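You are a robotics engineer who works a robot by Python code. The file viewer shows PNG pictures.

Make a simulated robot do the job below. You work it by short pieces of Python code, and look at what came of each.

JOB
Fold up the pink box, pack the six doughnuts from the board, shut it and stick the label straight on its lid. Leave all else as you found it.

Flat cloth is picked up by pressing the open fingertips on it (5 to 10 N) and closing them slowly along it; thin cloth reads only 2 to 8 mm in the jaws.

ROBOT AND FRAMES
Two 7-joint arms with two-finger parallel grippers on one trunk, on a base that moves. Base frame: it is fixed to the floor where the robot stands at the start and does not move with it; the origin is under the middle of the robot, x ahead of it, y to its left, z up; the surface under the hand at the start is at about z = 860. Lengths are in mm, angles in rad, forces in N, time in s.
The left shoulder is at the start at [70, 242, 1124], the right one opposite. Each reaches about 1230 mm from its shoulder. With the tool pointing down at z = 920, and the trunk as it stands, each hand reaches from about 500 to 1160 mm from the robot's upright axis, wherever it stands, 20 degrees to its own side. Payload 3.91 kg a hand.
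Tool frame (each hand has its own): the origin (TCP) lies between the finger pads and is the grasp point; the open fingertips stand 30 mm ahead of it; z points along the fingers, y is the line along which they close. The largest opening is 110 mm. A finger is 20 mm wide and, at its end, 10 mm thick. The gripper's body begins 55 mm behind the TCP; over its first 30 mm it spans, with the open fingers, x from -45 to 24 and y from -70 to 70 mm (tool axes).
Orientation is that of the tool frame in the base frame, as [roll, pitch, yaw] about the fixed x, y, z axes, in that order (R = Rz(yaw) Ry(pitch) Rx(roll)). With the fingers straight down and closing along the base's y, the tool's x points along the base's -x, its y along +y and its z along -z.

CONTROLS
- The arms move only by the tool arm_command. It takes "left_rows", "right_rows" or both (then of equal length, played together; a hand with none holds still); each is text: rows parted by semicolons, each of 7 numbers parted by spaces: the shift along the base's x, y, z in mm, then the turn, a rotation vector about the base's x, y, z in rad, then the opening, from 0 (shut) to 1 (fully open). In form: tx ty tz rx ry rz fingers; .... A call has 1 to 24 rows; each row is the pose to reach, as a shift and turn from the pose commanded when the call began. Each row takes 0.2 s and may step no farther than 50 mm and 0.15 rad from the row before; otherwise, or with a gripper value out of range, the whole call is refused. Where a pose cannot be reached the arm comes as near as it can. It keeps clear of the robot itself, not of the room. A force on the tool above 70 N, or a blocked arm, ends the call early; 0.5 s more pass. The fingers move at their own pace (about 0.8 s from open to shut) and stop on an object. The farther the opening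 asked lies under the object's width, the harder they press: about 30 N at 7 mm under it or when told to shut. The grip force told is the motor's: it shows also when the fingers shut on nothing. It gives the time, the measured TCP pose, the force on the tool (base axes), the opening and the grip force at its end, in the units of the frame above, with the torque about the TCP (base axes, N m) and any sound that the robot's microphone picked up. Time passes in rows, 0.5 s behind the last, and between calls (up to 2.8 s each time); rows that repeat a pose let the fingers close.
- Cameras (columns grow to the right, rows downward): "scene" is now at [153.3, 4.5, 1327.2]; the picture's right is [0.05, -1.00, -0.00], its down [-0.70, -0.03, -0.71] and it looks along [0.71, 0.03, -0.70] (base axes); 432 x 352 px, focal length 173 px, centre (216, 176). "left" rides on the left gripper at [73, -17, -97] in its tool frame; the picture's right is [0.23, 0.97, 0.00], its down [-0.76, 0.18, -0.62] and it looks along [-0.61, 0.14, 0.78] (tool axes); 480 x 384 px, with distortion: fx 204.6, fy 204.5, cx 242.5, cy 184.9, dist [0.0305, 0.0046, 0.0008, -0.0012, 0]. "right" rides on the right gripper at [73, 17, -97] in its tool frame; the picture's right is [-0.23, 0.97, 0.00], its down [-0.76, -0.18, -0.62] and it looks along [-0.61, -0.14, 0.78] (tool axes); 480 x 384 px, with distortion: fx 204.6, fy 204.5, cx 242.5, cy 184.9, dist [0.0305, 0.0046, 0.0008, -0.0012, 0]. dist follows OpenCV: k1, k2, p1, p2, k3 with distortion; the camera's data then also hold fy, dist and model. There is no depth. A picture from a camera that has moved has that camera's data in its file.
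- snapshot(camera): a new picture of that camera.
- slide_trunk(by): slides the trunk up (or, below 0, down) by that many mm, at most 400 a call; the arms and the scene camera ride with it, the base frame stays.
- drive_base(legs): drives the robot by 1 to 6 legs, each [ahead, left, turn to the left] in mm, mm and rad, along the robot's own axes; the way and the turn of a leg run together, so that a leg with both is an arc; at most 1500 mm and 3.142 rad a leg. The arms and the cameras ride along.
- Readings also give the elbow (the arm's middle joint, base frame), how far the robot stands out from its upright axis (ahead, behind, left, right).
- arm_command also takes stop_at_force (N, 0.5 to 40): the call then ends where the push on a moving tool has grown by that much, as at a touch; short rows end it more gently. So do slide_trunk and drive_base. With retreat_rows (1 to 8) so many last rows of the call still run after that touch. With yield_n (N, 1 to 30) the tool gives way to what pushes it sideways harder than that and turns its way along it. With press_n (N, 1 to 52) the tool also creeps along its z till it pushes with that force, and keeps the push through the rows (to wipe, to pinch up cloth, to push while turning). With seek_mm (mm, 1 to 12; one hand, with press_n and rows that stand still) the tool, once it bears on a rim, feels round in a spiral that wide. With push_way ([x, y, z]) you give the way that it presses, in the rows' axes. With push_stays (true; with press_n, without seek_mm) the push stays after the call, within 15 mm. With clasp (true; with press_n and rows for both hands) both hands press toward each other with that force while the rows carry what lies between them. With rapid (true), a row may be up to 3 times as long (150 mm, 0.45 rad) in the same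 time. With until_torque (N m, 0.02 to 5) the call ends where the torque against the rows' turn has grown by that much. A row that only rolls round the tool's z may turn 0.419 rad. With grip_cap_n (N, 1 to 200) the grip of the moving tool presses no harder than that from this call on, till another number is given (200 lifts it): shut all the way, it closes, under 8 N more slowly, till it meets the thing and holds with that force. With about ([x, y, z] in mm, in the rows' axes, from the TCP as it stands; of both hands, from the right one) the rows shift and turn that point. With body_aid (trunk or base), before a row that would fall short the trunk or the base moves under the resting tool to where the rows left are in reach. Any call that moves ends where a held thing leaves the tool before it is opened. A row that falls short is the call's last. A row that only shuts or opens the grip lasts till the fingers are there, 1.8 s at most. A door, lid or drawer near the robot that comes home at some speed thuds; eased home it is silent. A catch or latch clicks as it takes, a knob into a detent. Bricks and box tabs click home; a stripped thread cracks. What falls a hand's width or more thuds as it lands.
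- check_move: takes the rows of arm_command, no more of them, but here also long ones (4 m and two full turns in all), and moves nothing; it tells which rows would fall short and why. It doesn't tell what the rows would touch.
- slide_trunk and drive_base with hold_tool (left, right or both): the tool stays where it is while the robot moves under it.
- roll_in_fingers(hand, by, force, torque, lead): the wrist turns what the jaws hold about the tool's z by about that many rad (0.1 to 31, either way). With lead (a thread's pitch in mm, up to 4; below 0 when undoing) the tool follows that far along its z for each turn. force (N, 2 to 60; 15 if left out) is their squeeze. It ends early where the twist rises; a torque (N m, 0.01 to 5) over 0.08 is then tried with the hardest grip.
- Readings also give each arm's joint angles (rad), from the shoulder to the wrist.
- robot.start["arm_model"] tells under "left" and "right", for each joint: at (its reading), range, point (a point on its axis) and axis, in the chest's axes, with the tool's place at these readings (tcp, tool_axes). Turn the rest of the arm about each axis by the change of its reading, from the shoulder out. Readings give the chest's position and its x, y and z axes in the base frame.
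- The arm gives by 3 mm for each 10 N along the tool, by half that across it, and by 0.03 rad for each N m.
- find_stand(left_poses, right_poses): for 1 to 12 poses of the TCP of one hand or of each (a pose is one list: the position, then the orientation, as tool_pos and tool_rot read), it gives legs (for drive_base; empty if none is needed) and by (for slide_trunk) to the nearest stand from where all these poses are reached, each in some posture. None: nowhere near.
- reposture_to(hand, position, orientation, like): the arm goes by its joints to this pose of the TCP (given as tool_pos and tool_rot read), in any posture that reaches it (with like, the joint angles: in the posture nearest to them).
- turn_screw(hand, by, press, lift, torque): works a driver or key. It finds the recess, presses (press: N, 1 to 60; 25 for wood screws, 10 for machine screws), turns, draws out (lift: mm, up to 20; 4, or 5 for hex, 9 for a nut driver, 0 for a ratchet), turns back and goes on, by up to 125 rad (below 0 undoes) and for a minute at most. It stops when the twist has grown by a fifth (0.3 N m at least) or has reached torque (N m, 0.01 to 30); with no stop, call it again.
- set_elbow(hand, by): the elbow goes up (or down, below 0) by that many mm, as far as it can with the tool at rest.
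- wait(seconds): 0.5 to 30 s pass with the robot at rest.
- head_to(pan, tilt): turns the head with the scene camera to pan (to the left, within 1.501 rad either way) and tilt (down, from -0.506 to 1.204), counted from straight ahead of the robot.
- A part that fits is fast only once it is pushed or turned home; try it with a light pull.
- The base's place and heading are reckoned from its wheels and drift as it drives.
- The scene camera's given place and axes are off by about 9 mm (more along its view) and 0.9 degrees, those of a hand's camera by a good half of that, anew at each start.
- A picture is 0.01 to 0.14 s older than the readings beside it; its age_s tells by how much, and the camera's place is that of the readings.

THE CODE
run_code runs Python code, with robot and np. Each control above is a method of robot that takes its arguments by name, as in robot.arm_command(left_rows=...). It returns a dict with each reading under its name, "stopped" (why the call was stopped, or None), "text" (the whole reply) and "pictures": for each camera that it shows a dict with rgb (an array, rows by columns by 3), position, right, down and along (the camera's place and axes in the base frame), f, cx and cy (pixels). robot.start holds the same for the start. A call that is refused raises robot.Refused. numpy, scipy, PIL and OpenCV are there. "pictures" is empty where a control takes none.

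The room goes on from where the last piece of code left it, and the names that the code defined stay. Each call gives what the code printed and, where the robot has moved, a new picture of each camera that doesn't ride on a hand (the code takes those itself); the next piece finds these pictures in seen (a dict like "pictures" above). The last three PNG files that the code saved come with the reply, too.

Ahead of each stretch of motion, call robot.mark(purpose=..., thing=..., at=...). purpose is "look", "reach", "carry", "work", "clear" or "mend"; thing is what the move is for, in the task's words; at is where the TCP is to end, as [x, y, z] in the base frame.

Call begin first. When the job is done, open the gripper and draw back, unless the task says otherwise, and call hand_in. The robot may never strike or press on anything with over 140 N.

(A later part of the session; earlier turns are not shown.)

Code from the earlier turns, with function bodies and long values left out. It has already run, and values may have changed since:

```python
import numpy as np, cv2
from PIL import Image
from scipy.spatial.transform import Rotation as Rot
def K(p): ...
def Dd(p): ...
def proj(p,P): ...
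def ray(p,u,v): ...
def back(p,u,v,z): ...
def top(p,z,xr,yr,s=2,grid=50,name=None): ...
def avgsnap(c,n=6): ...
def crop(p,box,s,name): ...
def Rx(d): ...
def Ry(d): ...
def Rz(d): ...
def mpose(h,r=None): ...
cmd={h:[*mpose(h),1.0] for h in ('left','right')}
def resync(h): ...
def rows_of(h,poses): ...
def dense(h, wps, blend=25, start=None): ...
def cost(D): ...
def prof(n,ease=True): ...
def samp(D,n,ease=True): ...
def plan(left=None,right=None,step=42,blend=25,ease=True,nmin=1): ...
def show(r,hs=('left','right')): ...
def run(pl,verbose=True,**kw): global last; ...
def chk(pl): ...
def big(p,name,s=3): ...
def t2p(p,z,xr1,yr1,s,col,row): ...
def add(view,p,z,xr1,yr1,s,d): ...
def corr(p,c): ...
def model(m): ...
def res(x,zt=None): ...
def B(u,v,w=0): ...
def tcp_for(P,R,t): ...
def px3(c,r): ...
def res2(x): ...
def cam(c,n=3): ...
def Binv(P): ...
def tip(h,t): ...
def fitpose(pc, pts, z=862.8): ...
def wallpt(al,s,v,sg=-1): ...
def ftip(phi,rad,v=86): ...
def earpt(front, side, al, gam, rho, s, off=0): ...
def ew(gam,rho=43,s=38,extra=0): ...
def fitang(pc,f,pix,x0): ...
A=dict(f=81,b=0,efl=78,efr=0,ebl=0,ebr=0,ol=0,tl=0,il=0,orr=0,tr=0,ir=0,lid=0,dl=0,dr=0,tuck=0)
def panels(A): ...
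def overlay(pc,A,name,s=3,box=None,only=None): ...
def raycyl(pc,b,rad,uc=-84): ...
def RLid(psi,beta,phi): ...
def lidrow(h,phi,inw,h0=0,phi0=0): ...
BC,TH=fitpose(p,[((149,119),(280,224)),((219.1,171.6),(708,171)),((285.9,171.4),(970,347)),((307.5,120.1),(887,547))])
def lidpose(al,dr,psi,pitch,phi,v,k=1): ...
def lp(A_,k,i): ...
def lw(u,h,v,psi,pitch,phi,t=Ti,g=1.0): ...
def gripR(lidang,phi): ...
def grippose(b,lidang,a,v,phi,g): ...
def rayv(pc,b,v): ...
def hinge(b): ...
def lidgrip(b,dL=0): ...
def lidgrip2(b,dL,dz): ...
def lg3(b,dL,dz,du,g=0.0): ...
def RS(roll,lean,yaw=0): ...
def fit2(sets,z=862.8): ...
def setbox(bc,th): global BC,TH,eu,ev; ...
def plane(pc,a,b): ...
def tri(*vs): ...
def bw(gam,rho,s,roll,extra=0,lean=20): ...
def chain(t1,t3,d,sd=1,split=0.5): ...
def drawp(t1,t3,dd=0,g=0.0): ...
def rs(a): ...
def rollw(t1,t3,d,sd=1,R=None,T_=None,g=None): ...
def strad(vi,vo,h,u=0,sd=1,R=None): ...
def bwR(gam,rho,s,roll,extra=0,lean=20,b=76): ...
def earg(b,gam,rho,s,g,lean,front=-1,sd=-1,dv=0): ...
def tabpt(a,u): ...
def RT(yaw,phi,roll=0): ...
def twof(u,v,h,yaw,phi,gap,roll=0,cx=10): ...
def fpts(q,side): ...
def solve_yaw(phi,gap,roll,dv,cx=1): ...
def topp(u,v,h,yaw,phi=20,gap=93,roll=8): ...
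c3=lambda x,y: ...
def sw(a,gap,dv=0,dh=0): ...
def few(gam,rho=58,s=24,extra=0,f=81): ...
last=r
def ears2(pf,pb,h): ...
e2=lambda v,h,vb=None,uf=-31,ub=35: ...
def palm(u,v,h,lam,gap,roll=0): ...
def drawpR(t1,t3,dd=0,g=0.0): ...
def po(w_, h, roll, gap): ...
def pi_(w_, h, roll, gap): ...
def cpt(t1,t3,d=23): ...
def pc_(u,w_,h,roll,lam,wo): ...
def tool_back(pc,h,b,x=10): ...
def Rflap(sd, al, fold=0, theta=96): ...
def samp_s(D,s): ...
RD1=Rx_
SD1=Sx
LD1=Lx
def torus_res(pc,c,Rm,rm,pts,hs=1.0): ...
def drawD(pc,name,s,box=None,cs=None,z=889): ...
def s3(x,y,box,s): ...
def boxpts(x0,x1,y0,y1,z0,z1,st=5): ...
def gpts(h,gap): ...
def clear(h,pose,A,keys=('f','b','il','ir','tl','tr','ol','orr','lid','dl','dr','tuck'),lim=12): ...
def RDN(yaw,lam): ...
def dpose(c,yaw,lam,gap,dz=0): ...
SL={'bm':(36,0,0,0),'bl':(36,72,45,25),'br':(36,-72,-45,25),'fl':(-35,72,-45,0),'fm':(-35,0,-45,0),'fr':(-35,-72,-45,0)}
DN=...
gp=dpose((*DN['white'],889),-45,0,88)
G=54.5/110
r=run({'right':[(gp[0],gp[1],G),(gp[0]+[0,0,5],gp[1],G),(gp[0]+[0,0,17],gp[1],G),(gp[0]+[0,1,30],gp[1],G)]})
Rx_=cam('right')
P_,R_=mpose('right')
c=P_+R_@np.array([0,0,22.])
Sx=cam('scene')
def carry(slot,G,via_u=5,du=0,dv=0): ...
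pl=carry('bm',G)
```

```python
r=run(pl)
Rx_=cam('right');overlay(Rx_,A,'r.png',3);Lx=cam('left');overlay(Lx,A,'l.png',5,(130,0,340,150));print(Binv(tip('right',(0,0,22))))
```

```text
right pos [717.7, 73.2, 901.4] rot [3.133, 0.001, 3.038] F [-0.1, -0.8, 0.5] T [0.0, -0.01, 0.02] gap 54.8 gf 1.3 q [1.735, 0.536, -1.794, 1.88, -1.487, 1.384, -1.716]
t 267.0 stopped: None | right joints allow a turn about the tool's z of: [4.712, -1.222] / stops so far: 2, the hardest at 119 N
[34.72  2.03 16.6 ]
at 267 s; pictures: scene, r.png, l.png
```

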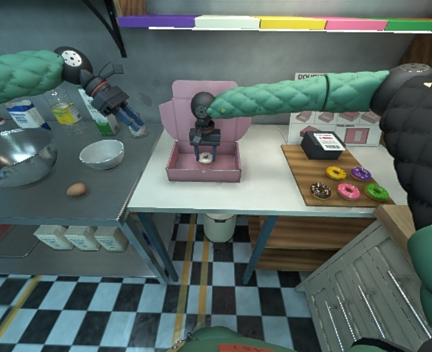

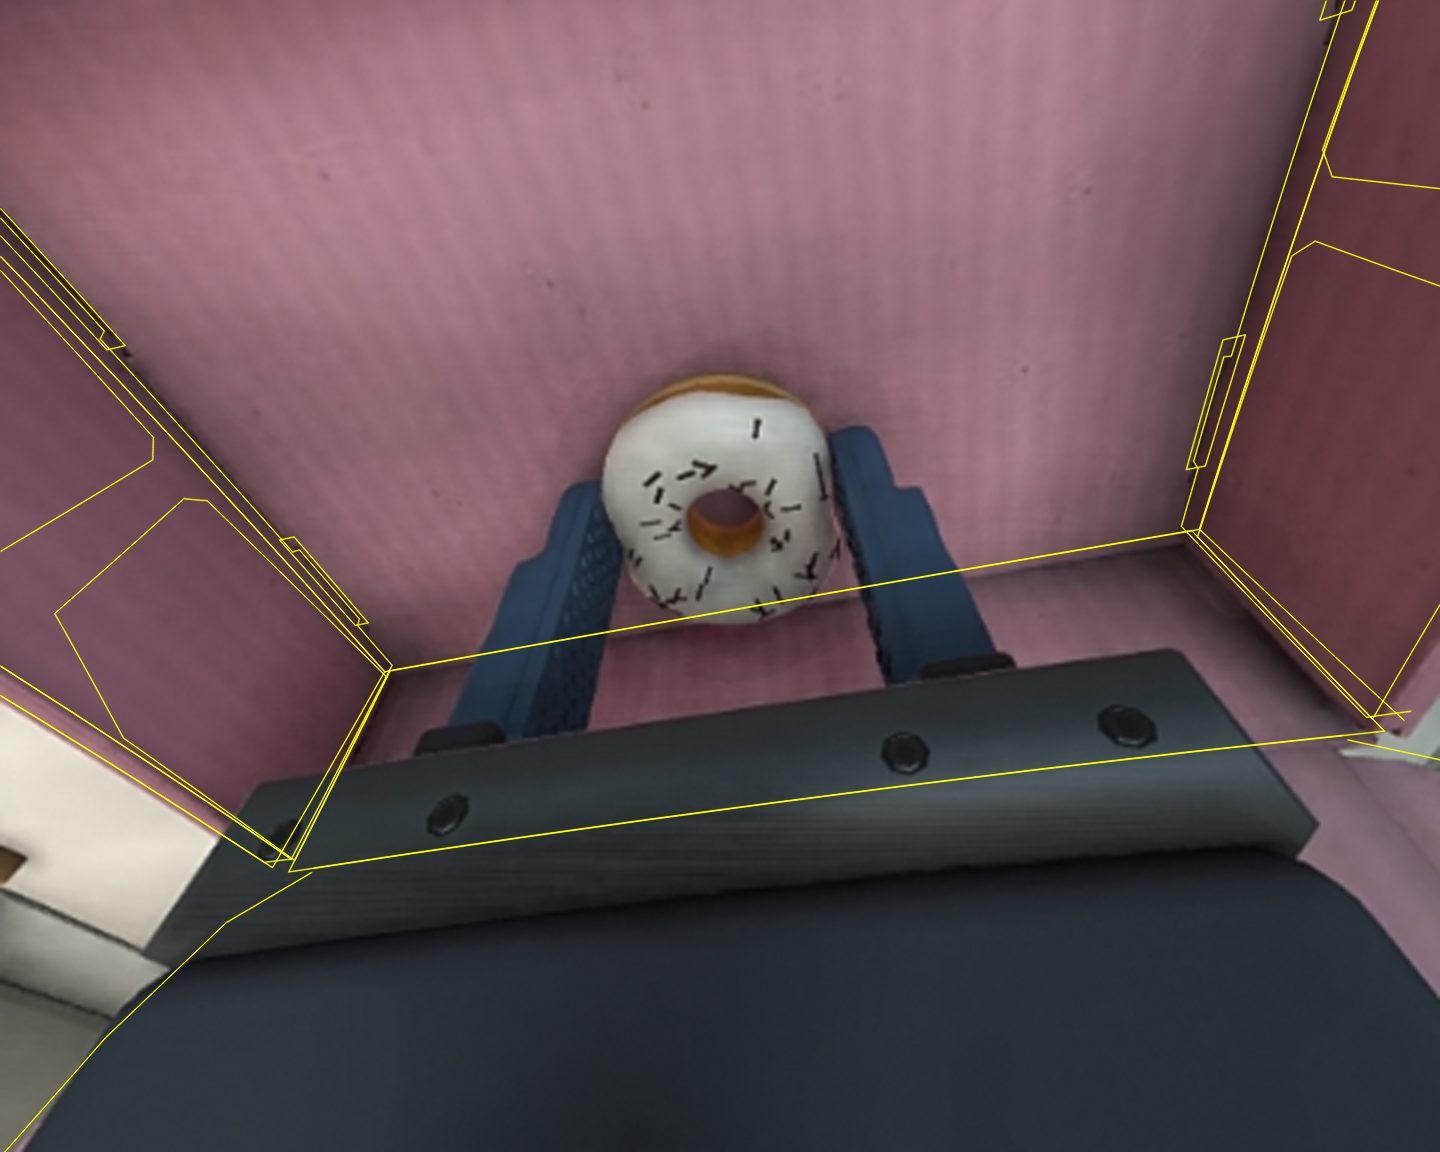

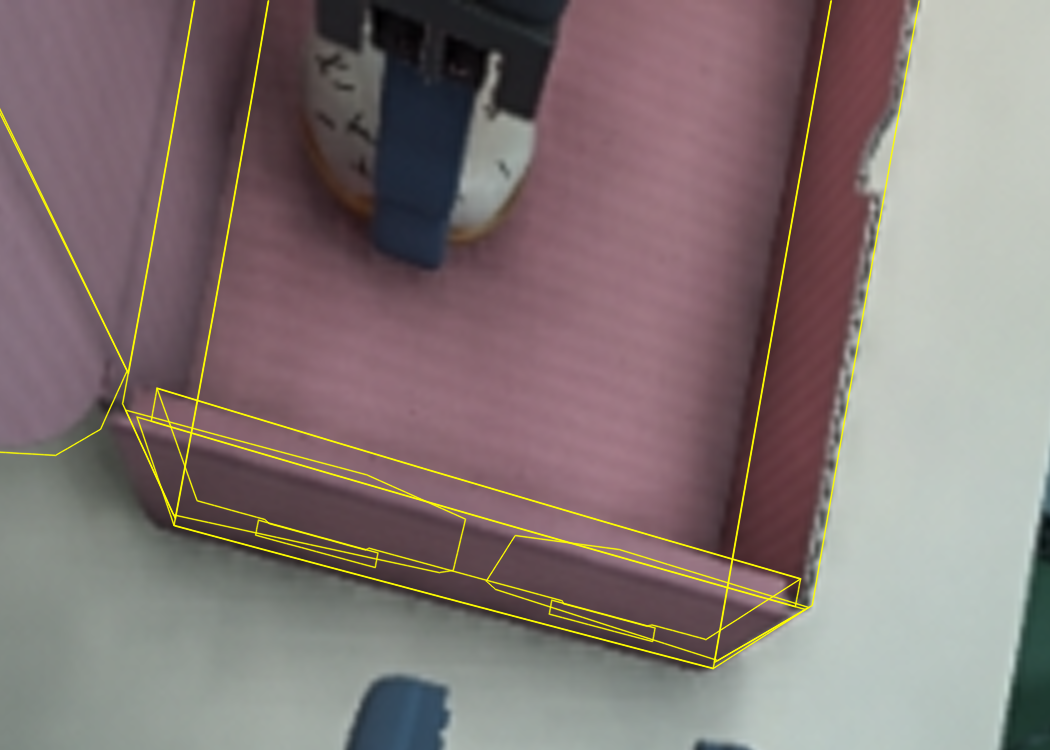

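```python
Sx=cam('scene');Lx=cam('left');Rx_=cam('right');last=robot.wait(0.5) if False else last
a=cv2.resize(LD1['rgb'][0:150,10:340],None,fx=4,fy=4,interpolation=cv2.INTER_CUBIC);b=cv2.resize(Lx['rgb'][0:150,10:340],None,fx=4,fy=4,interpolation=cv2.INTER_CUBIC)
Image.fromarray(np.vstack([a,b])).save('l.png');print(LD1['position'],Lx['position'])
overlay(Sx,A,'s.png',8,(150,65,300,215))
```

```text
[ 735.07  304.1  1175.42] [ 734.48  305.   1176.62]
at 267 s; pictures: l.png, s.png
```

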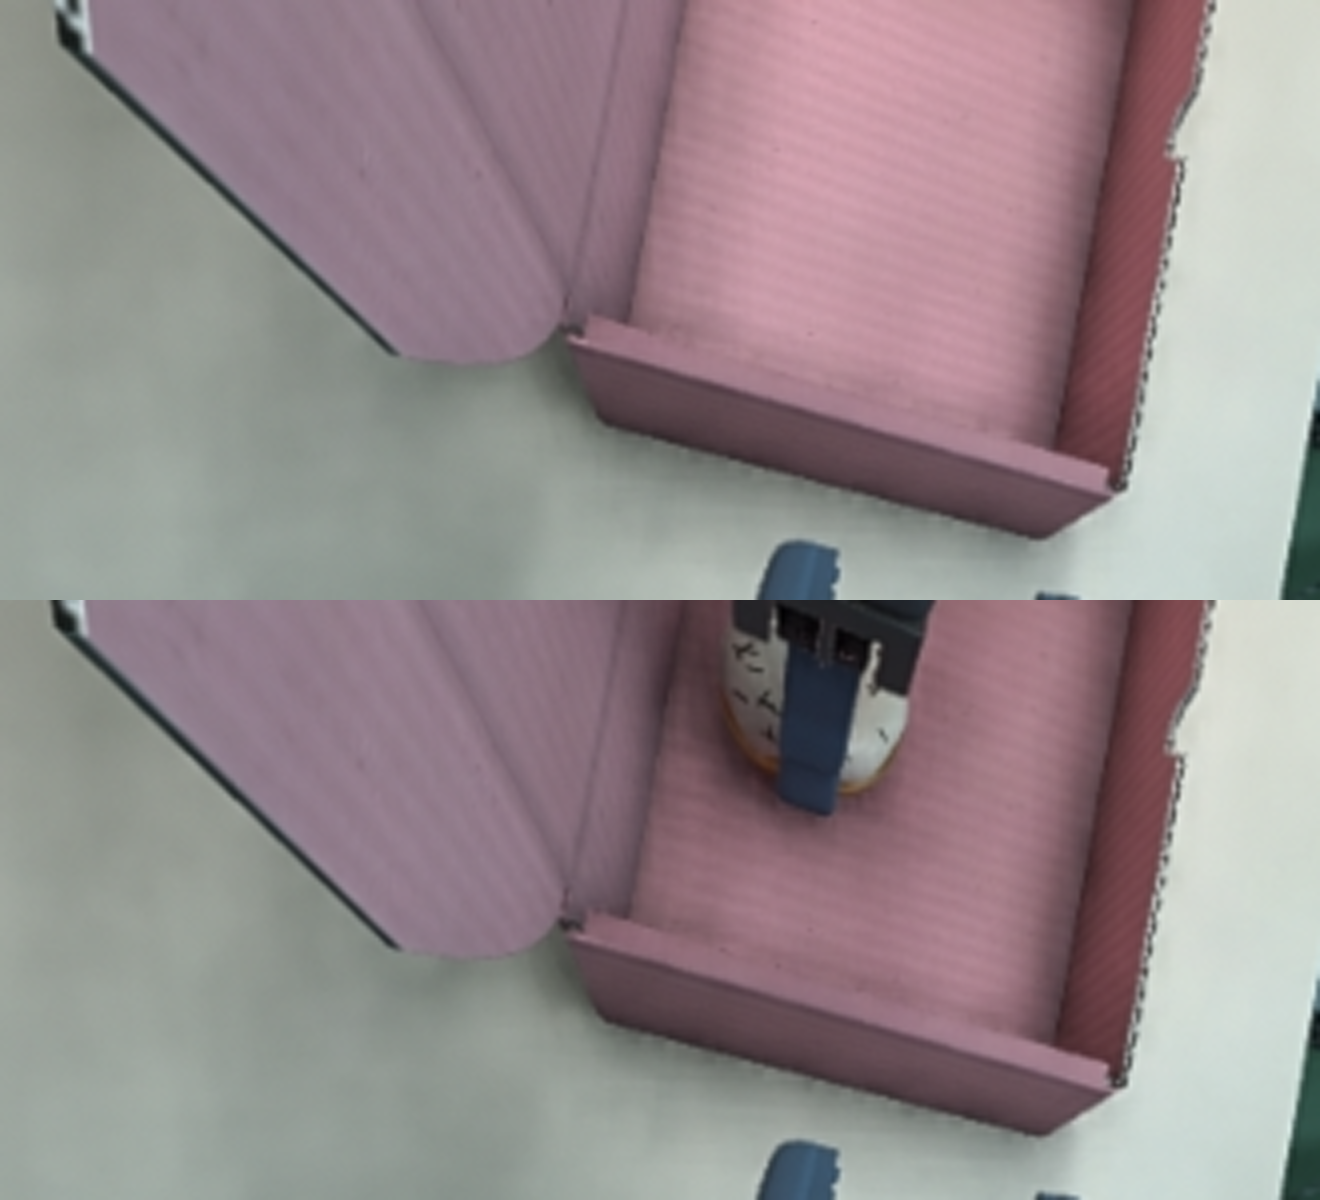

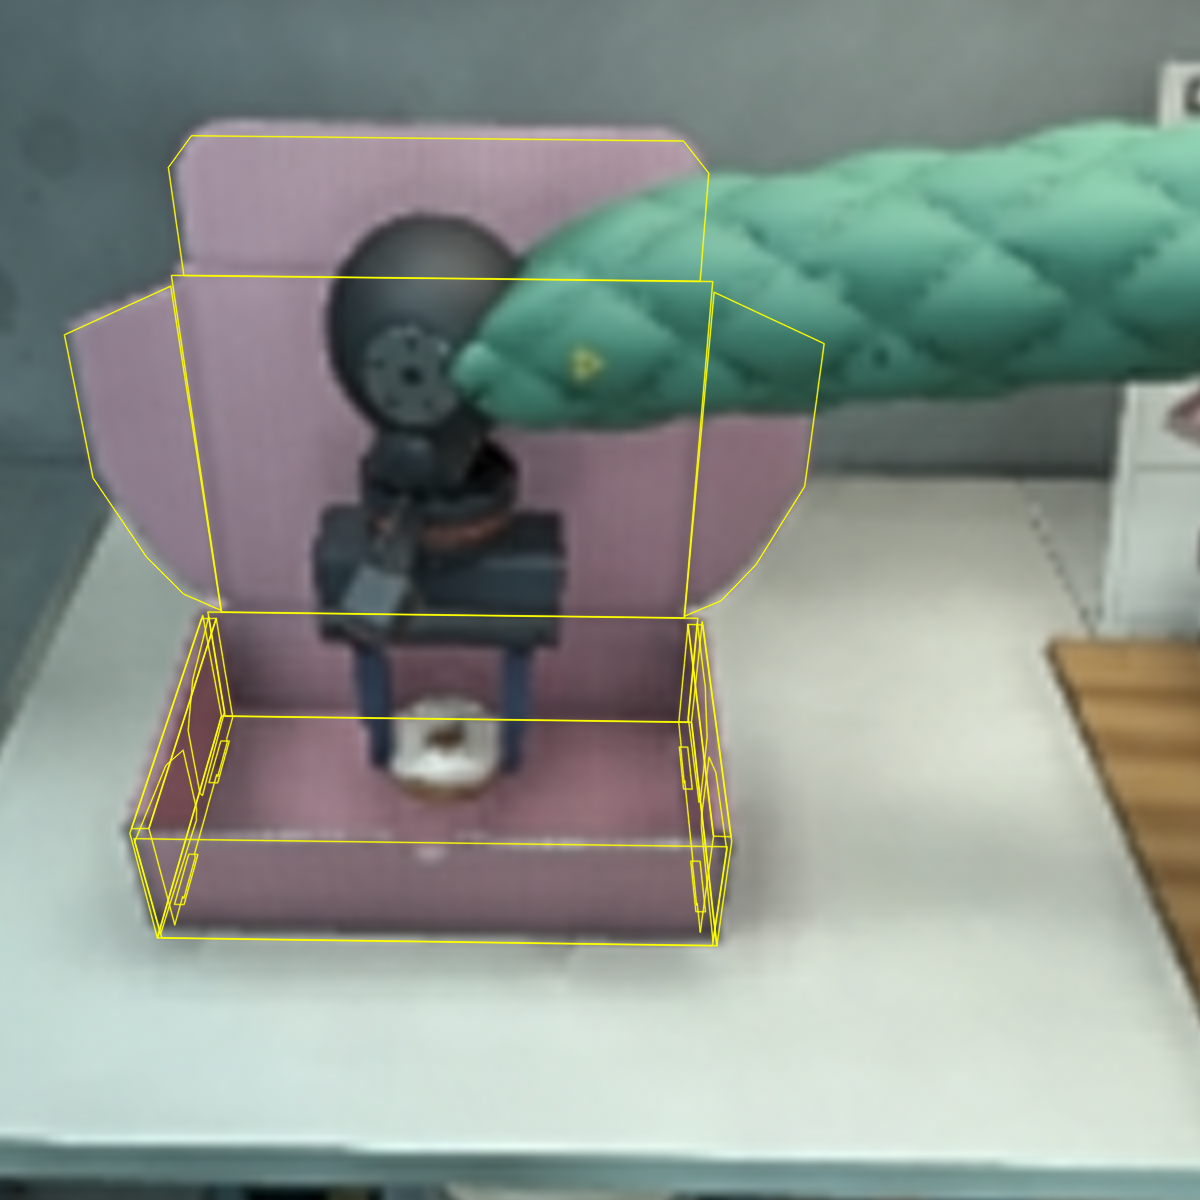

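```python
for b in [(1173,553),(394,681),(127,353),(1325,42),(975,580),(620,635)]: print(b,Binv(back(Rx_,*px3(*b),862.8)).round(1))
def s4(x,y,oy=600): return s3(x,y-oy,(10,0),4)
for b,z in [((682,620),862.8),((636,918),862.8),((1055,1040),862.8),((1120,610),862.8),((606,1020),860.5),((1045,1135),860.5),((589,912),928.5),((1109,1064),928.5),((566,931),927),((1112,1088),927)]: print(b,Binv(back(Lx,*px3(*s4(*b)),z)).round(1))
```

```text
(1173, 553) [ 91.7 122.8   0. ]
(394, 681) [  89.3 -127.6    0. ]
(127, 353) [ -25.7 -121.     0. ]
(1325, 42) [-23.9 122.    0. ]
(975, 580) [89.2 67.3  0. ]
(620, 635) [ 86.5 -45.4   0. ]
(682, 620) [ 86.8 -17.2   0. ]
(636, 918) [84.5 90.7  0. ]
(1055, 1040) [-79.   89.8   0. ]
(1120, 610) [-74.4 -87.6   0. ]
(606, 1020) [ 88.5 128.5  -2.3]
(1045, 1135) [-82.7 128.1  -2.3]
(589, 912) [ 84.6 123.   65.7]
(1109, 1064) [-76.6 122.6  65.7]
(566, 931) [ 89.7 129.4  64.2]
(1112, 1088) [-79.8 129.5  64.2]
at 267 s; pictures: none, as the robot has not moved
```

```python
setbox(B(3.7,0.5,0),TH)
def reach(name,yaw,lam,slot,du=0,dv=0,dz=0):
    u,v,yw,lm=SL[slot];u+=du;v+=dv
    rel=[dpose(B(u,v,12.5+dz),yw,lm,74)]
    gp=dpose((*DN[name],889),yaw,lam,88);up=dpose(B(u-5,v,92),yw,lm,74);zt=up[0][2]
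    d=gp[0][:2]-up[0][:2];Rm=Rot.from_rotvec(0.9*Rot.from_matrix(gp[1]@up[1].T).as_rotvec()).as_matrix()@up[1]
    w=[dpose(B(u-1,v,50),yw,lm,74),up,(np.r_[gp[0][:2]-0.08*d,zt],Rm,0.85),(gp[0]+[0,0,45],gp[1],0.8),gp]
    D=dense('right',w,22,start=rel[-1]);L=cost(D)[-1];n=1
    while L/prof(n)[1]>44:n+=1
    return rel,samp(D,n),gp
set_=[dpose(B(37,0,12.5),0,0,G*110)]
rel,go,gp=reach('brown',-45,26,'bm',du=1)
for ps in go[:6]: print(Binv(ps[0]+ps[1]@[0,0,22]).round(0),clear('right',ps,A,lim=8))
chk({'right':go})
robot.mark(purpose='clear',thing='white doughnut',at=[float(x) for x in go[2][0]])
r=run({'right':set_+rel+go[:3]})
Rx_=cam('right');crop(Rx_,(100,60,380,260),4,'r0.png');RW0=Rx_
robot.mark(purpose='reach',thing='brown doughnut',at=[float(x) for x in gp[0]])
r=run({'right':go[3:]})
print(r['right_elbow'])
Rx_=cam('right');drawD(Rx_,'r.png',3);Lx=cam('left');overlay(Lx,A,'l.png',5,(130,0,340,150))
```

```text
[36.  0. 34.] 
[33. -0. 76.] 
[ 18. -31.  92.] 
[  1. -69.  92.] 
[ -16. -108.   92.] 
[ -34. -146.   92.] 
14 rows: right hand would fall short: row 12, 13, 14 (row 12: joint 4 at its end (1 is at the shoulder); short by 17.0 mm and 0.035 rad; the last pose is in reach with the trunk moved by 100.0 mm; with body_aid the robot looks for a place from which the rows are in reach)
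right pos [701.1, 43.9, 979.2] rot [-3.134, 0.031, 2.982] F [0.0, -0.3, 0.2] T [0.01, 0.02, 0.02] gap 75.9 gf 0.0 q [1.822, 0.599, -1.754, 1.946, -1.431, 1.461, -1.655]
t 269.3 stopped: None | right joints allow a turn about the tool's z of: [4.712, -1.222] / stops so far: 2, the hardest at 119 N
right pos [513.5, -261.3, 969.1] rot [-3.127, 0.42, 2.315] F [-0.1, 0.0, 0.0] T [0.0, -0.01, 0.01] gap 90.7 gf 0.0 q [1.976, 1.272, -1.922, 2.524, -1.841, 1.703, -1.093]
t 272.1 stopped: None | right hand out of reach, approached as far as the arm can: row 9 (row 9: joint 4 at its end (1 is at the shoulder); short by 19.0 mm and 0.035 rad) / right joints allow a turn about the tool's z of: [4.014, -1.92] / stops so far: 2, the hardest at 119 N
[254.2, -659.2, 1179.7]
at 272 s; pictures: scene, r0.png, r.png, l.png
```

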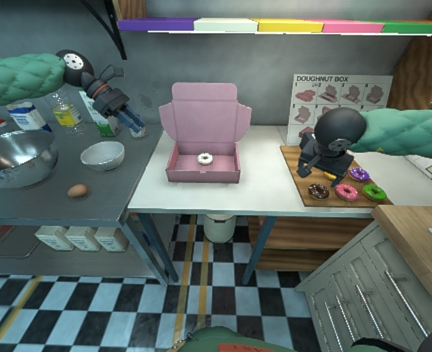

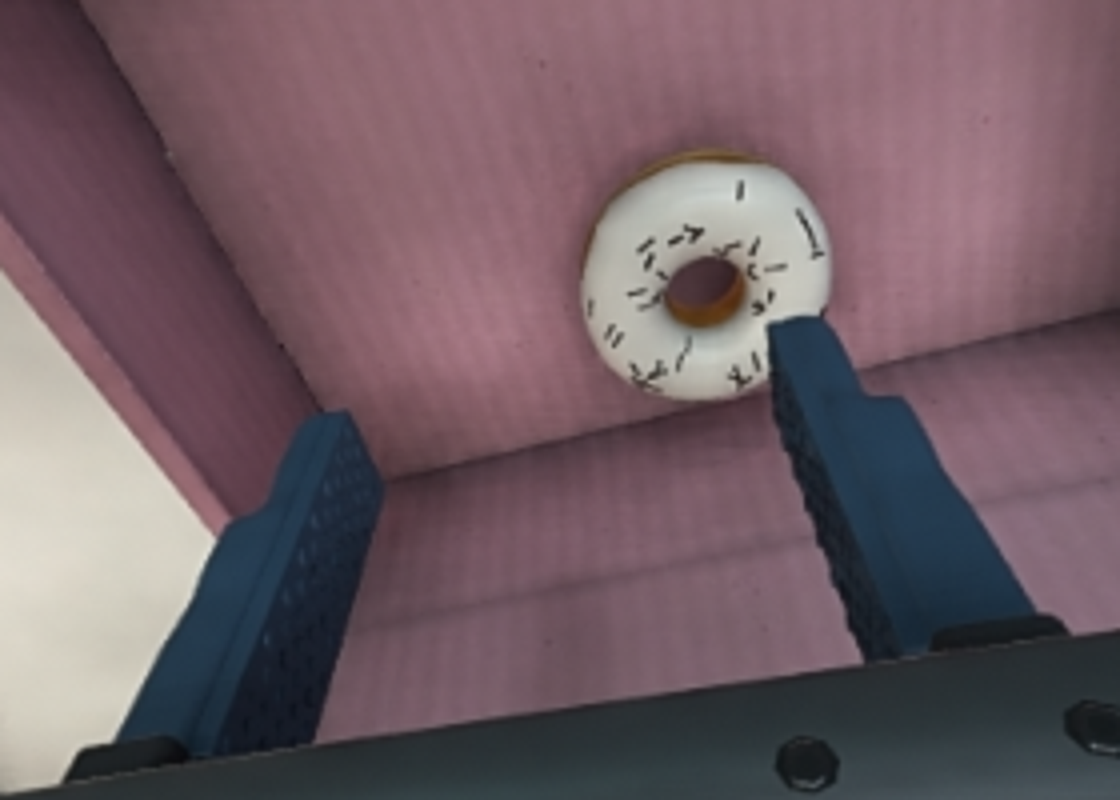

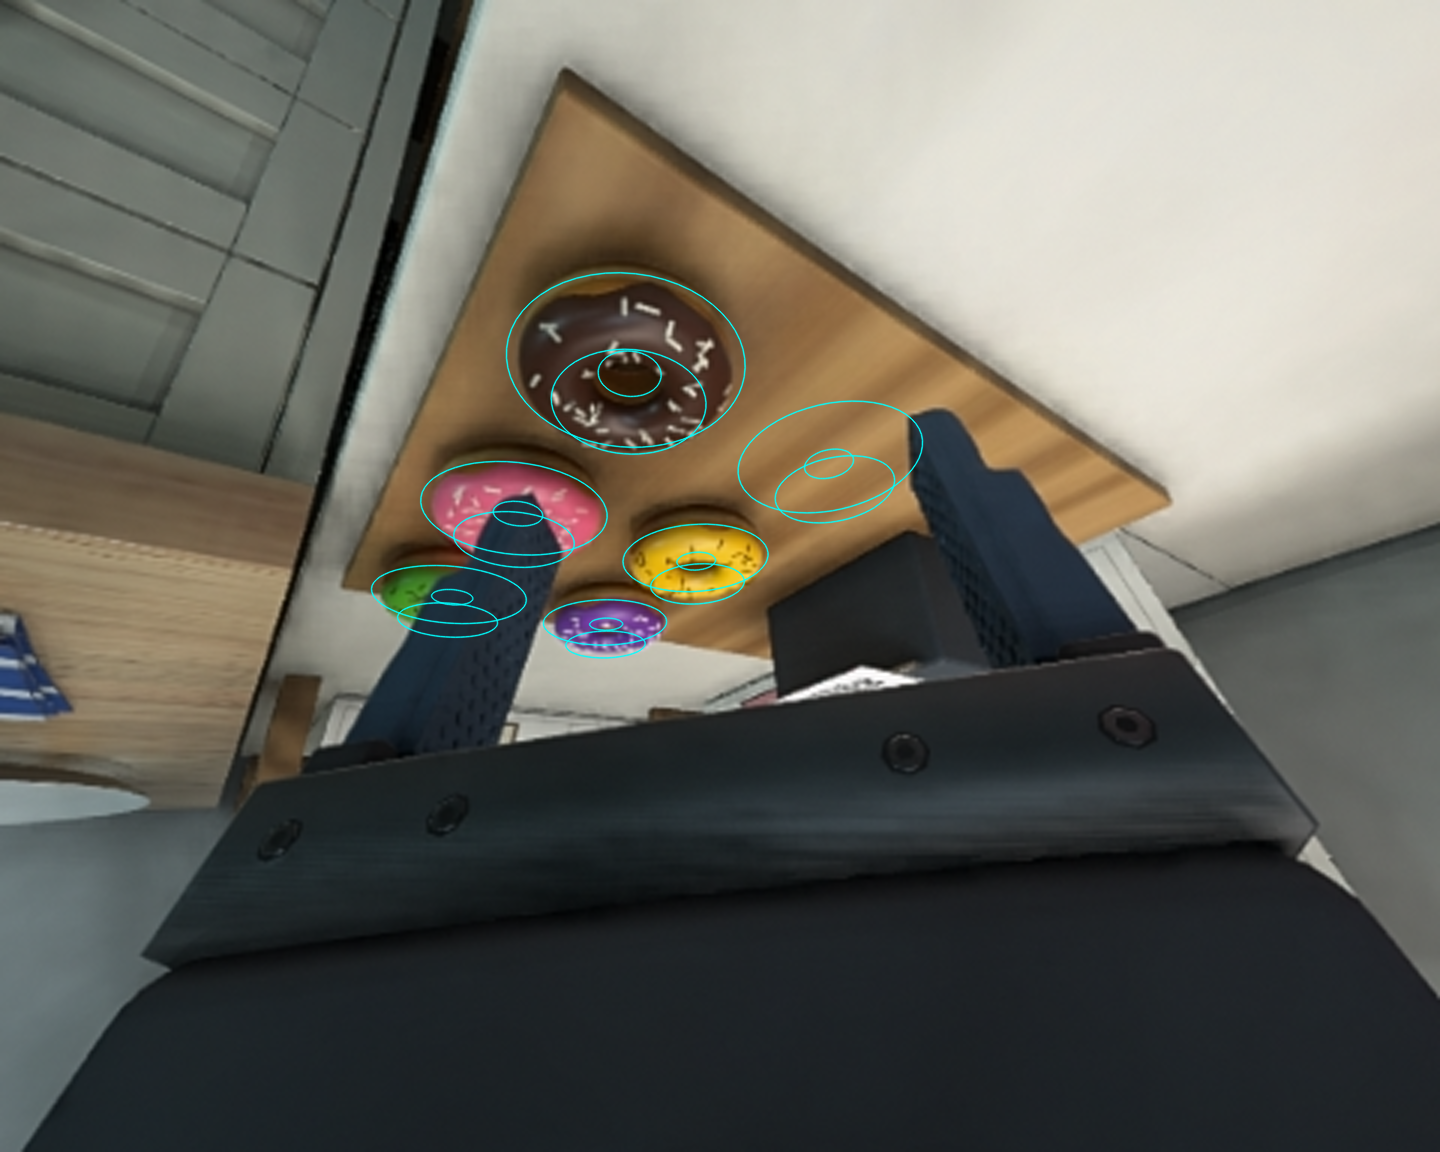

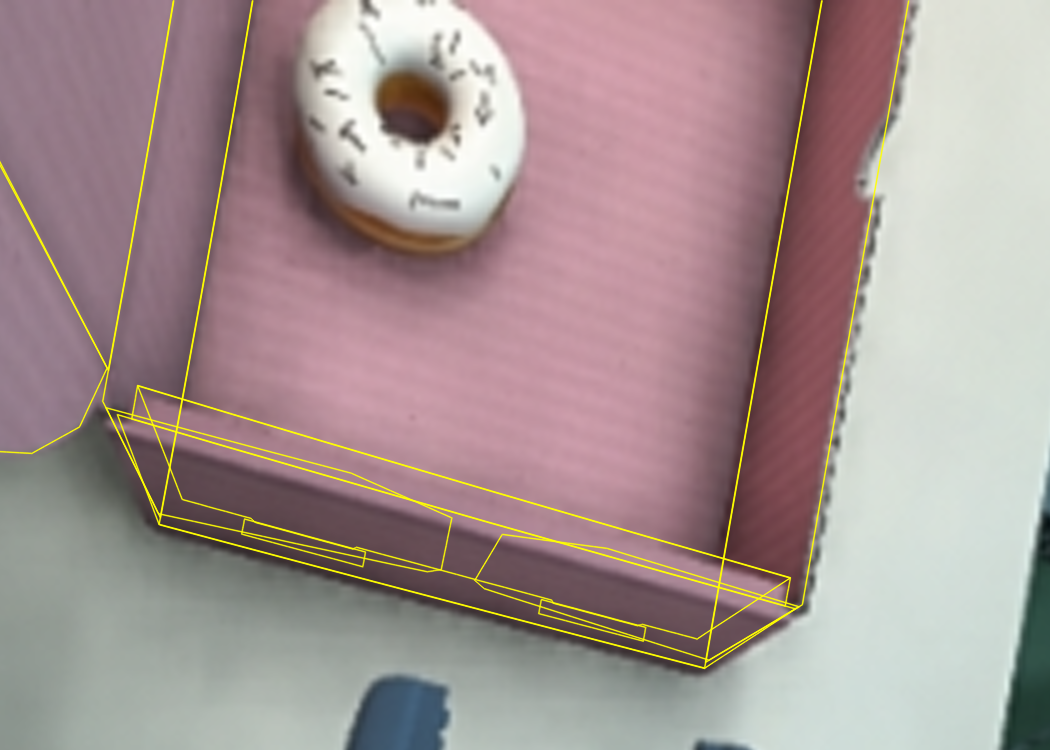

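```python
print('label FL',tri((RD1,(803,691)),(SD1,s3(485,352,(275,115),10)),(Rx_,(868,666))))
resync('right');G=55.5/110
gp=dpose((*DN['yellow'],889),-45,26,88)
pl=plan(right=[(gp[0]+[-4,5,52],gp[1],gp[2]),gp],step=36,blend=20)
ck=chk(pl)
if 'every row' in ck['text']:
    pl['right'].append((gp[0],gp[1],G))
    robot.mark(purpose='reach',thing='yellow doughnut',at=[float(x) for x in gp[0]])
    r=run(pl)
    print(r['right_elbow'])
    Rx_=cam('right');P_,R_=mpose('right');c=P_+R_@np.array([0,0,26.]);print(c);drawD(Rx_,'r.png',6,(170,100,320,240),cs=[c],z=c[2])
```

```text
label FL [ 652.05 -366.57  945.7 ]
7 rows: every row is in reach
right pos [576.2, -388.1, 914.2] rot [3.14, 0.451, 2.251] F [-0.3, 0.3, -0.5] T [-0.02, -0.01, 0.01] gap 55.1 gf 0.9 q [1.909, 1.442, -1.991, 2.335, -2.044, 1.573, -1.34]
t 277.4 stopped: None | right joints allow a turn about the tool's z of: [4.363, -1.571] / stops so far: 2, the hardest at 119 N
[174.3, -685.9, 1135.0]
[ 583.36 -396.88  890.8 ]
at 277 s; pictures: scene, r.png
```

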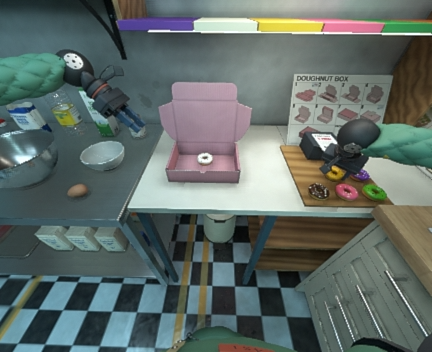

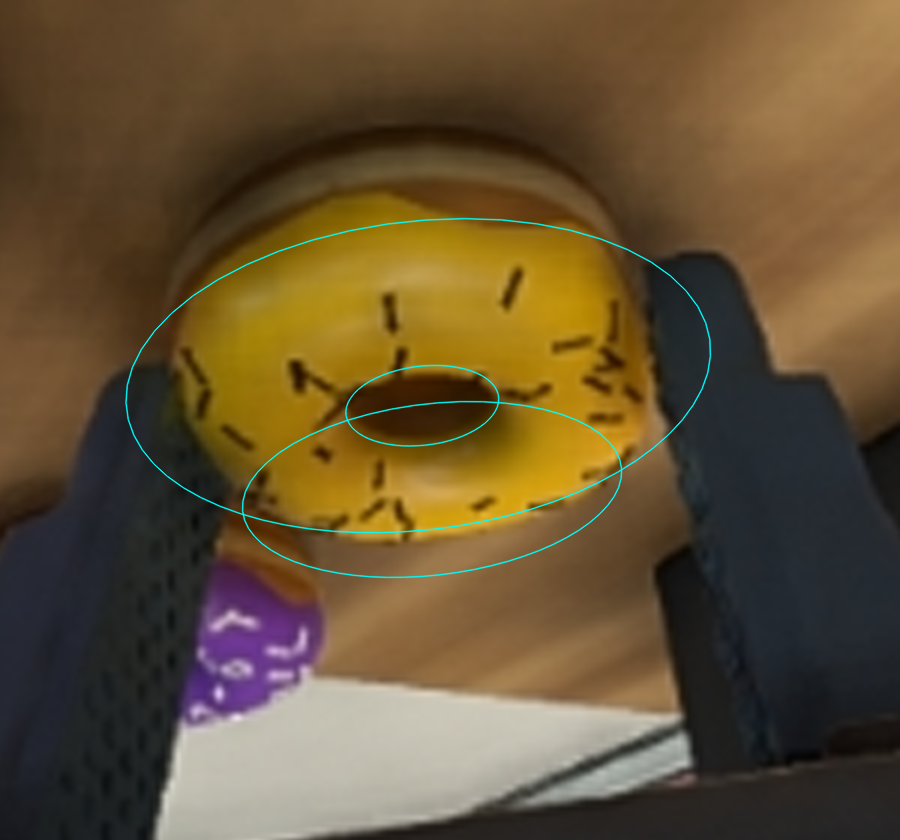

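```python
robot.mark(purpose='carry',thing='yellow doughnut',at=[float(x) for x in dpose(B(34.5,71.5,10.5),41,26,55)[0]])
r=run({'right':[(gp[0]+[0,0,z],gp[1],G) for z in(-3,-3,4,16,28)]})
Rx_=cam('right');P_,R_=mpose('right');c=P_+R_@np.array([0,0,26.]);print(c);drawD(Rx_,'r.png',6,(170,100,320,240),cs=[c],z=c[2])
Sx=cam('scene');crop(Sx,(275,115,400,215),8,'s.png')
def carry(slot,G,du=0,dv=0,h=10.5):
    u,v,yw,lm=SL[slot];u+=du;v+=dv;p0,R0_,_=cmd['right']
    end=dpose(B(u,v,h),yw,lm,G*110);top_=dpose(B(u-4,v-np.sign(v)*4,106),yw,lm,G*110)
    zt=top_[0][2];w=[]
    if p0[2]<zt-45: w.append((np.r_[p0[:2],zt-45],R0_,G))
    d=top_[0][:2]-p0[:2];Rm=Rot.from_rotvec(0.15*Rot.from_matrix(end[1]@R0_.T).as_rotvec()).as_matrix()@R0_
    w+=[(np.r_[p0[:2]+d*0.15,zt],Rm,G),top_,dpose(B(u-1,v,60),yw,lm,G*110),end]
    return plan(right=w,step=40,blend=22)
pl=carry('bl',G)
for ps in pl['right']: print(Binv(ps[0]+ps[1]@[0,0,26]).round(0),clear('right',ps,A,lim=8))
chk(pl);print(clear('right',dpose(B(34.5,71.5,10.5),41,26,74),A))
```

```text
right pos [577.7, -387.5, 940.8] rot [3.138, 0.448, 2.249] F [-0.2, -0.1, -0.3] T [0.0, 0.0, 0.0] gap 55.1 gf 1.0 q [1.932, 1.447, -1.95, 2.337, -2.0, 1.611, -1.363]
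t 278.9 stopped: None | right joints allow a turn about the tool's z of: [4.363, -1.571] / stops so far: 2, the hardest at 119 N
[ 584.84 -396.21  917.37]
[ -51. -467.   67.] 
[ -45. -433.   86.] 
[ -39. -398.  103.] 
[ -33. -359.  106.] 
[ -27. -320.  106.] 
[ -20. -281.  106.] 
[ -14. -242.  106.] 
[  -8. -203.  106.] 
[  -2. -163.  106.] 
[   4. -124.  106.] 
[  9. -85. 106.] 
[ 15. -46. 106.] 
[ 20.  -7. 106.] 
[ 26.  32. 106.] 
[31. 67. 95.] 
[33. 71. 57.] 
[34. 72. 26.] body/lid:7.1
[35. 72. 10.] f+/floor:2.5 f-/floor:2.5 body/lid:5.5 cam/f:0.1
18 rows: every row is in reach
f+/il:5.4 f+/floor:2.5 f-/b:10.0 f-/floor:2.5 body/lid:5.5 cam/f:0.1
at 279 s; pictures: scene, r.png, s.png
```

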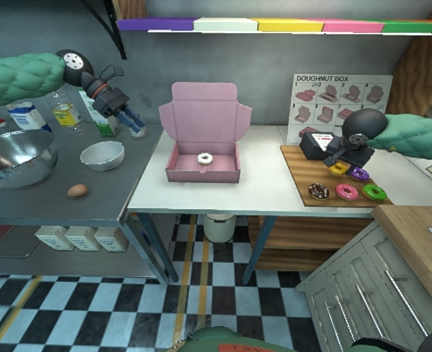

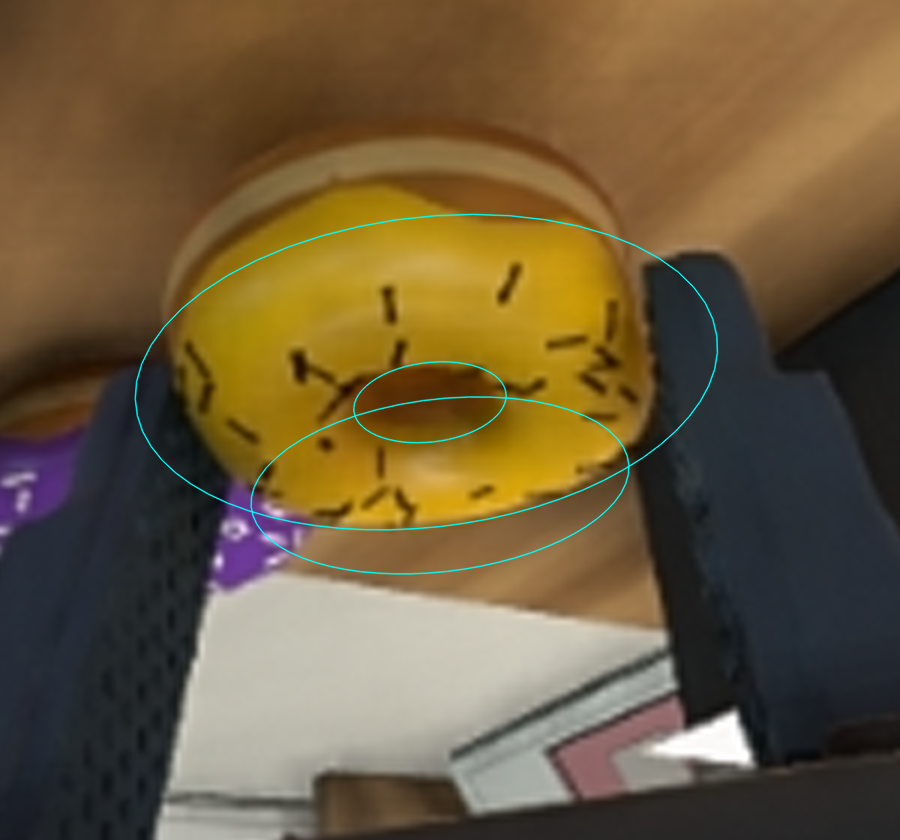

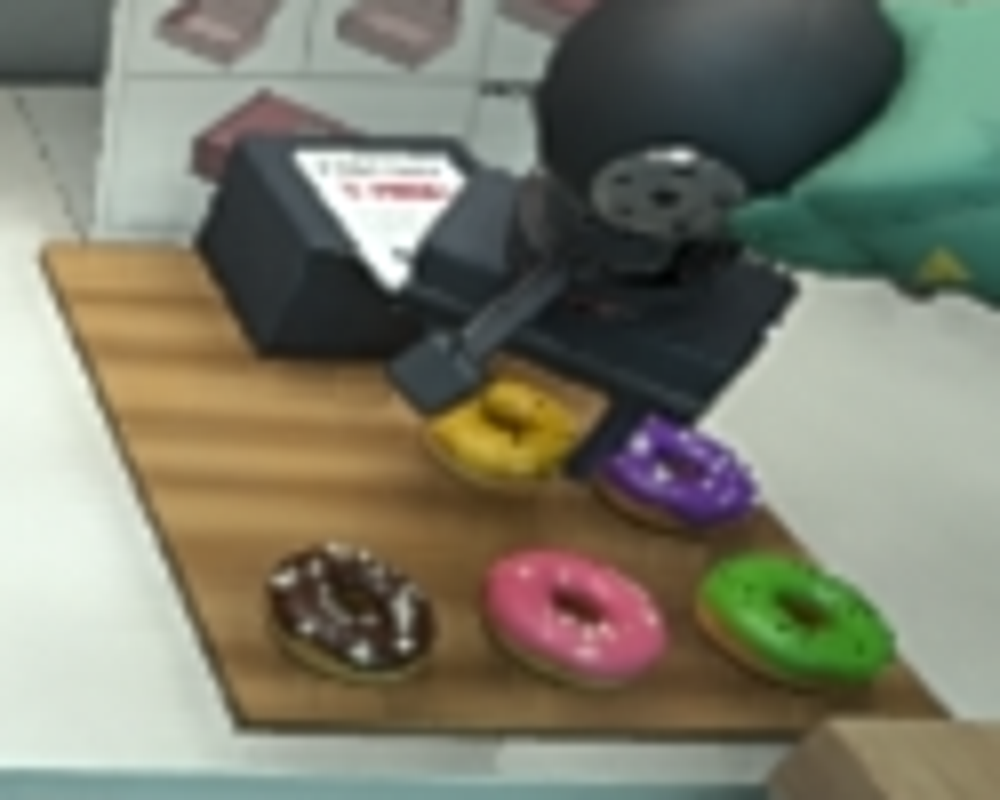

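```python
R2=cam('right');print(np.abs(R2['rgb'][130:200,200:280].astype(float)-Rx_['rgb'][130:200,200:280]).mean())
pl=carry('bl',G,du=1,dv=2.5,h=14)
r=run(pl)
Rx_=cam('right');overlay(Rx_,A,'r.png',3,only=('floor','b','il','ir','f'));Lx=cam('left');overlay(Lx,A,'l.png',5,(130,0,340,150),only=('floor','b','tl','f'));print(Binv(tip('right',(0,0,26))))
```

```text
8.61077380952381
right pos [718.6, 139.3, 902.0] rot [3.139, 0.453, -2.529] F [0.2, 0.2, 1.4] T [0.02, 0.01, -0.01] gap 55.1 gf 1.0 q [1.758, 0.52, -1.85, 2.014, -1.899, 1.056, -2.14]
t 283.7 stopped: None | right joints allow a turn about the tool's z of: [5.934, -0.873] / stops so far: 2, the hardest at 119 N
[33.51 74.7  15.82]
at 284 s; pictures: scene, r.png, l.png
```

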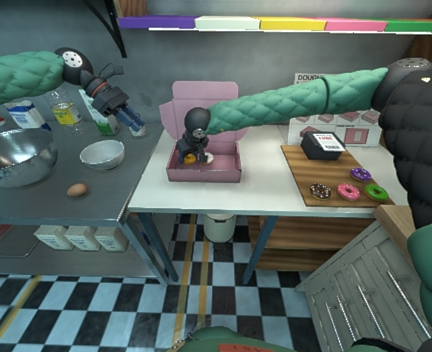

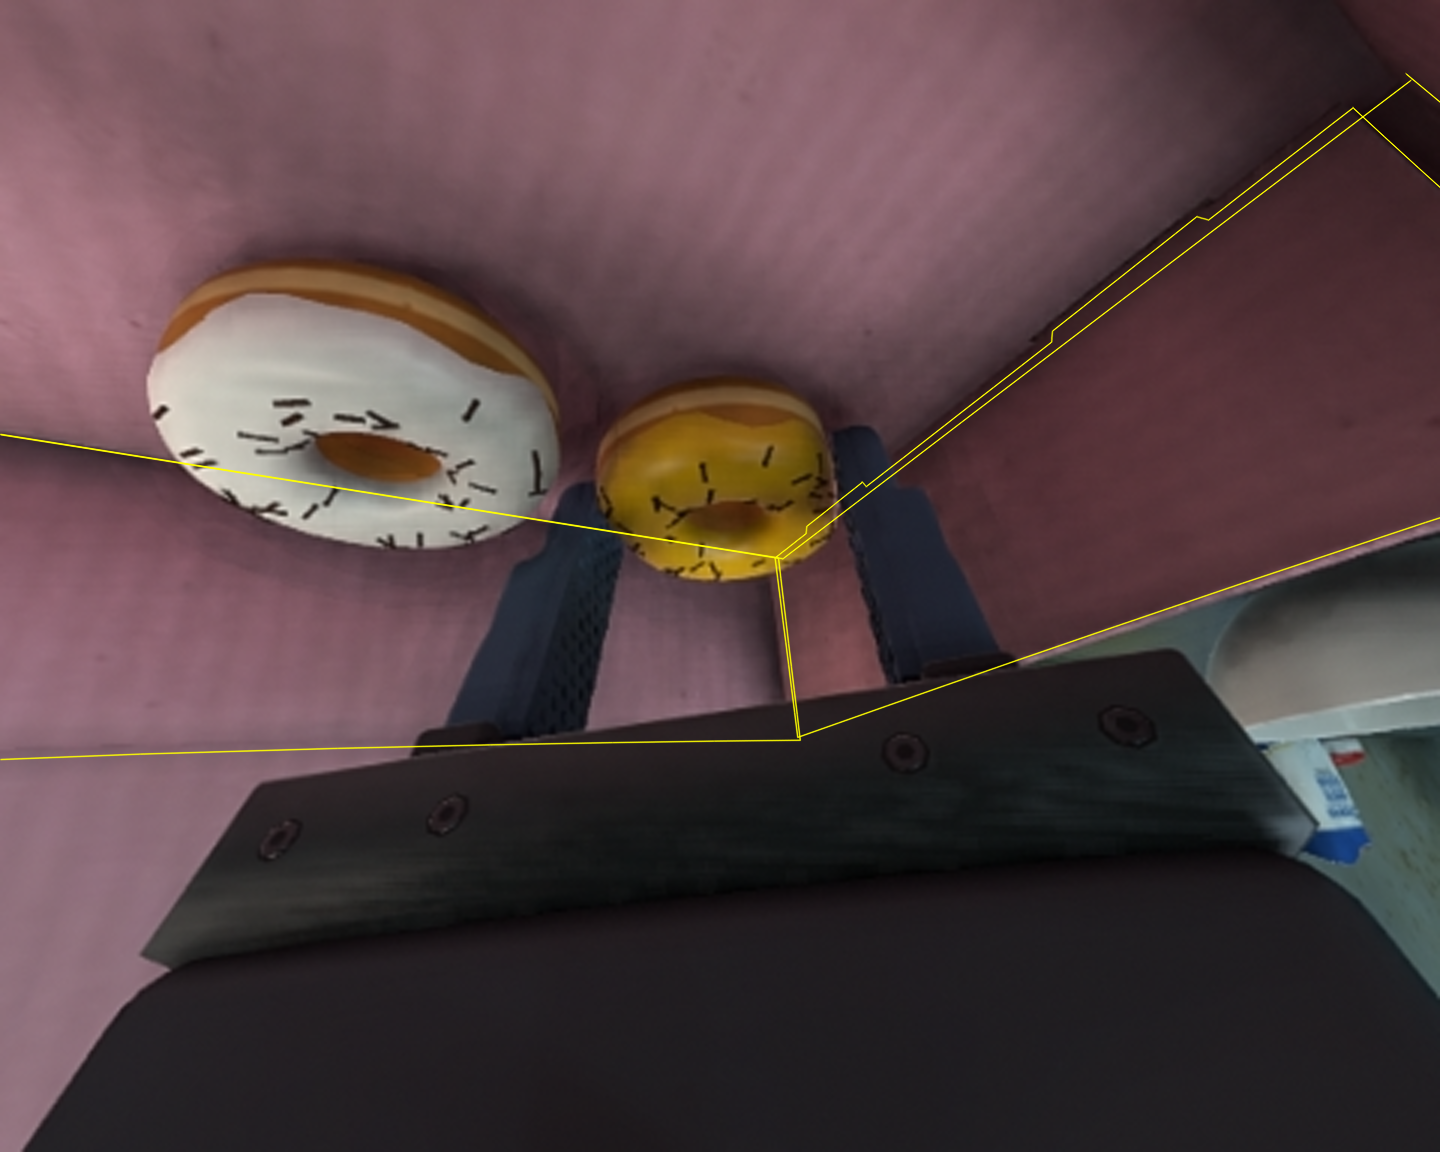

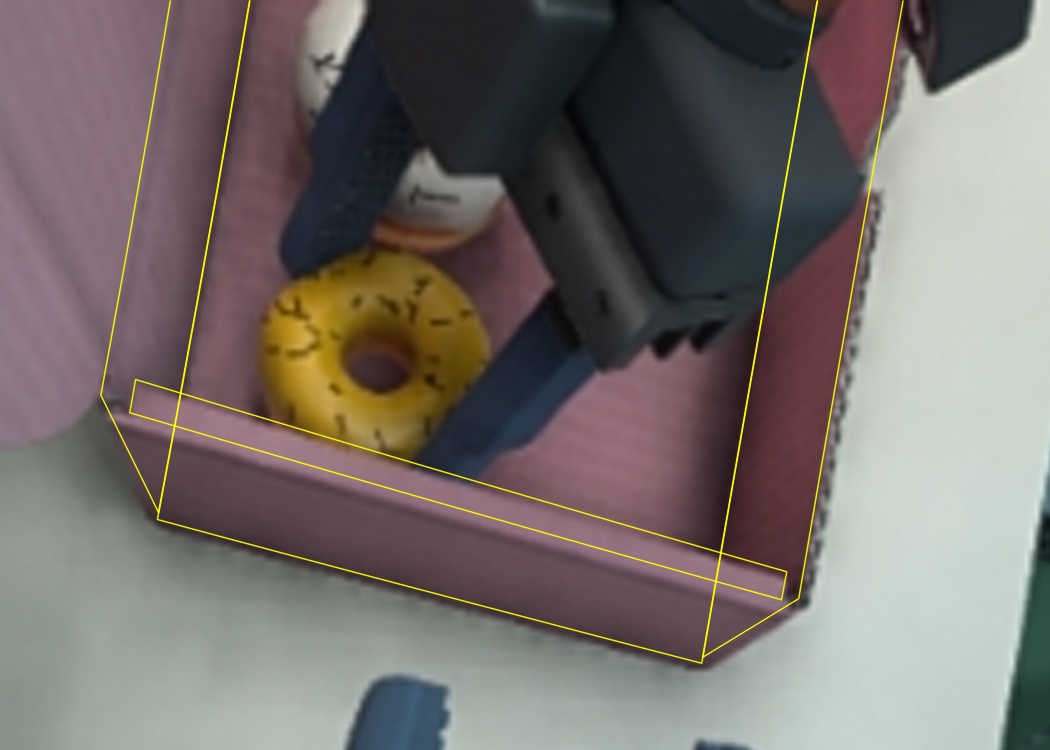

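```python
print('purple',tri((RD1,(533,703)),(SD1,s3(848,565,(275,115),10))),'green',tri((RD1,(345,638)),(SD1,s3(1000,760,(275,115),10))))
for k,b in(('purple',(533,703)),('green',(345,638)),('pink',(400,489)),('brown',(483,262)),('yellow',(617,584)),('white',(734,413))): print(k,back(RD1,*px3(*b),891).round(1))
def reach(name,yaw,lam,slot,du=0,dv=0,h=12.5,zg=886.5,go=73):
    u,v,yw,lm=SL[slot];u+=du;v+=dv
    rel=[dpose(B(u,v,h),yw,lm,go)]
    gp=dpose((*DN[name],zg),yaw,lam,88);up=dpose(B(u-4,v-np.sign(v)*3,92),yw,lm,go);zt=up[0][2]
    d=gp[0][:2]-up[0][:2];Rm=Rot.from_rotvec(0.9*Rot.from_matrix(gp[1]@up[1].T).as_rotvec()).as_matrix()@up[1]
    w=[dpose(B(u-1,v,50),yw,lm,go),up,(np.r_[gp[0][:2]-0.08*d,zt],Rm,0.85),(gp[0]+[0,0,45],gp[1],0.8),gp]
    D=dense('right',w,22,start=rel[-1]);L=cost(D)[-1];n=1
    while L/prof(n)[1]>44:n+=1
    return rel,samp(D,n),gp
DN['purple']=(570,-486)
rel,go,gp=reach('purple',-45,26,'bl',du=1,dv=2,h=13.5)
for ps in go[:8]: print(Binv(ps[0]+ps[1]@[0,0,26]).round(0),clear('right',ps,A,lim=8))
ck=chk({'right':go})
if 'every row' in ck['text']:
    robot.mark(purpose='clear',thing='yellow doughnut',at=[float(x) for x in go[2][0]])
    r=run({'right':rel+go[:3]})
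    robot.mark(purpose='reach',thing='purple doughnut',at=[float(x) for x in gp[0]])
    r=run({'right':go[3:]+[(gp[0],gp[1],G)]})
    print(r['right_elbow'])
    Rx_=cam('right');P_,R_=mpose('right');c=P_+R_@np.array([0,0,26.]);print(c);drawD(Rx_,'r.png',6,(170,100,320,240),cs=[c],z=c[2])
    Lx=cam('left');overlay(Lx,A,'l.png',5,(130,0,340,150),only=('floor','b','tl','f'))
```

```text
purple [ 571.92 -482.18  898.11] green [ 484.97 -478.07  891.5 ]
purple [ 572.5 -488.5  891. ]
green [ 484.9 -477.9  891. ]
pink [ 495.4 -385.4  891. ]
brown [ 506.4 -292.9  891. ]
yellow [ 583.8 -395.5  891. ]
white [ 594.  -303.5  891. ]
[35. 73. 35.] f+/il:3.8 body/lid:7.2
[33. 71. 77.] 
[27. 36. 92.] 
[22. -7. 92.] 
[ 17. -50.  92.] 
[ 11. -93.  92.] 
[   5. -136.   92.] 
[  -0. -179.   92.] 
19 rows: every row is in reach
right pos [706.0, 101.6, 976.8] rot [3.14, 0.453, -2.61] F [0.7, 0.3, -0.9] T [-0.03, 0.01, -0.01] gap 73.6 gf 0.1 q [1.848, 0.595, -1.801, 2.077, -1.803, 1.136, -2.11]
t 286.2 stopped: None | right joints allow a turn about the tool's z of: [5.236, -0.873] / stops so far: 2, the hardest at 119 N
right pos [562.4, -476.2, 911.7] rot [3.141, 0.451, 2.25] F [0.7, -0.5, 0.3] T [0.01, 0.01, -0.01] gap 55.2 gf 1.5 q [1.838, 1.604, -1.89, 2.279, -2.068, 1.534, -1.553]
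t 293.3 stopped: None | right joints allow a turn about the tool's z of: [4.538, -1.396] / stops so far: 2, the hardest at 119 N
[90.0, -697.4, 1103.8]
[ 569.53 -485.01  888.3 ]
at 293 s; pictures: scene, r.png, l.png
```

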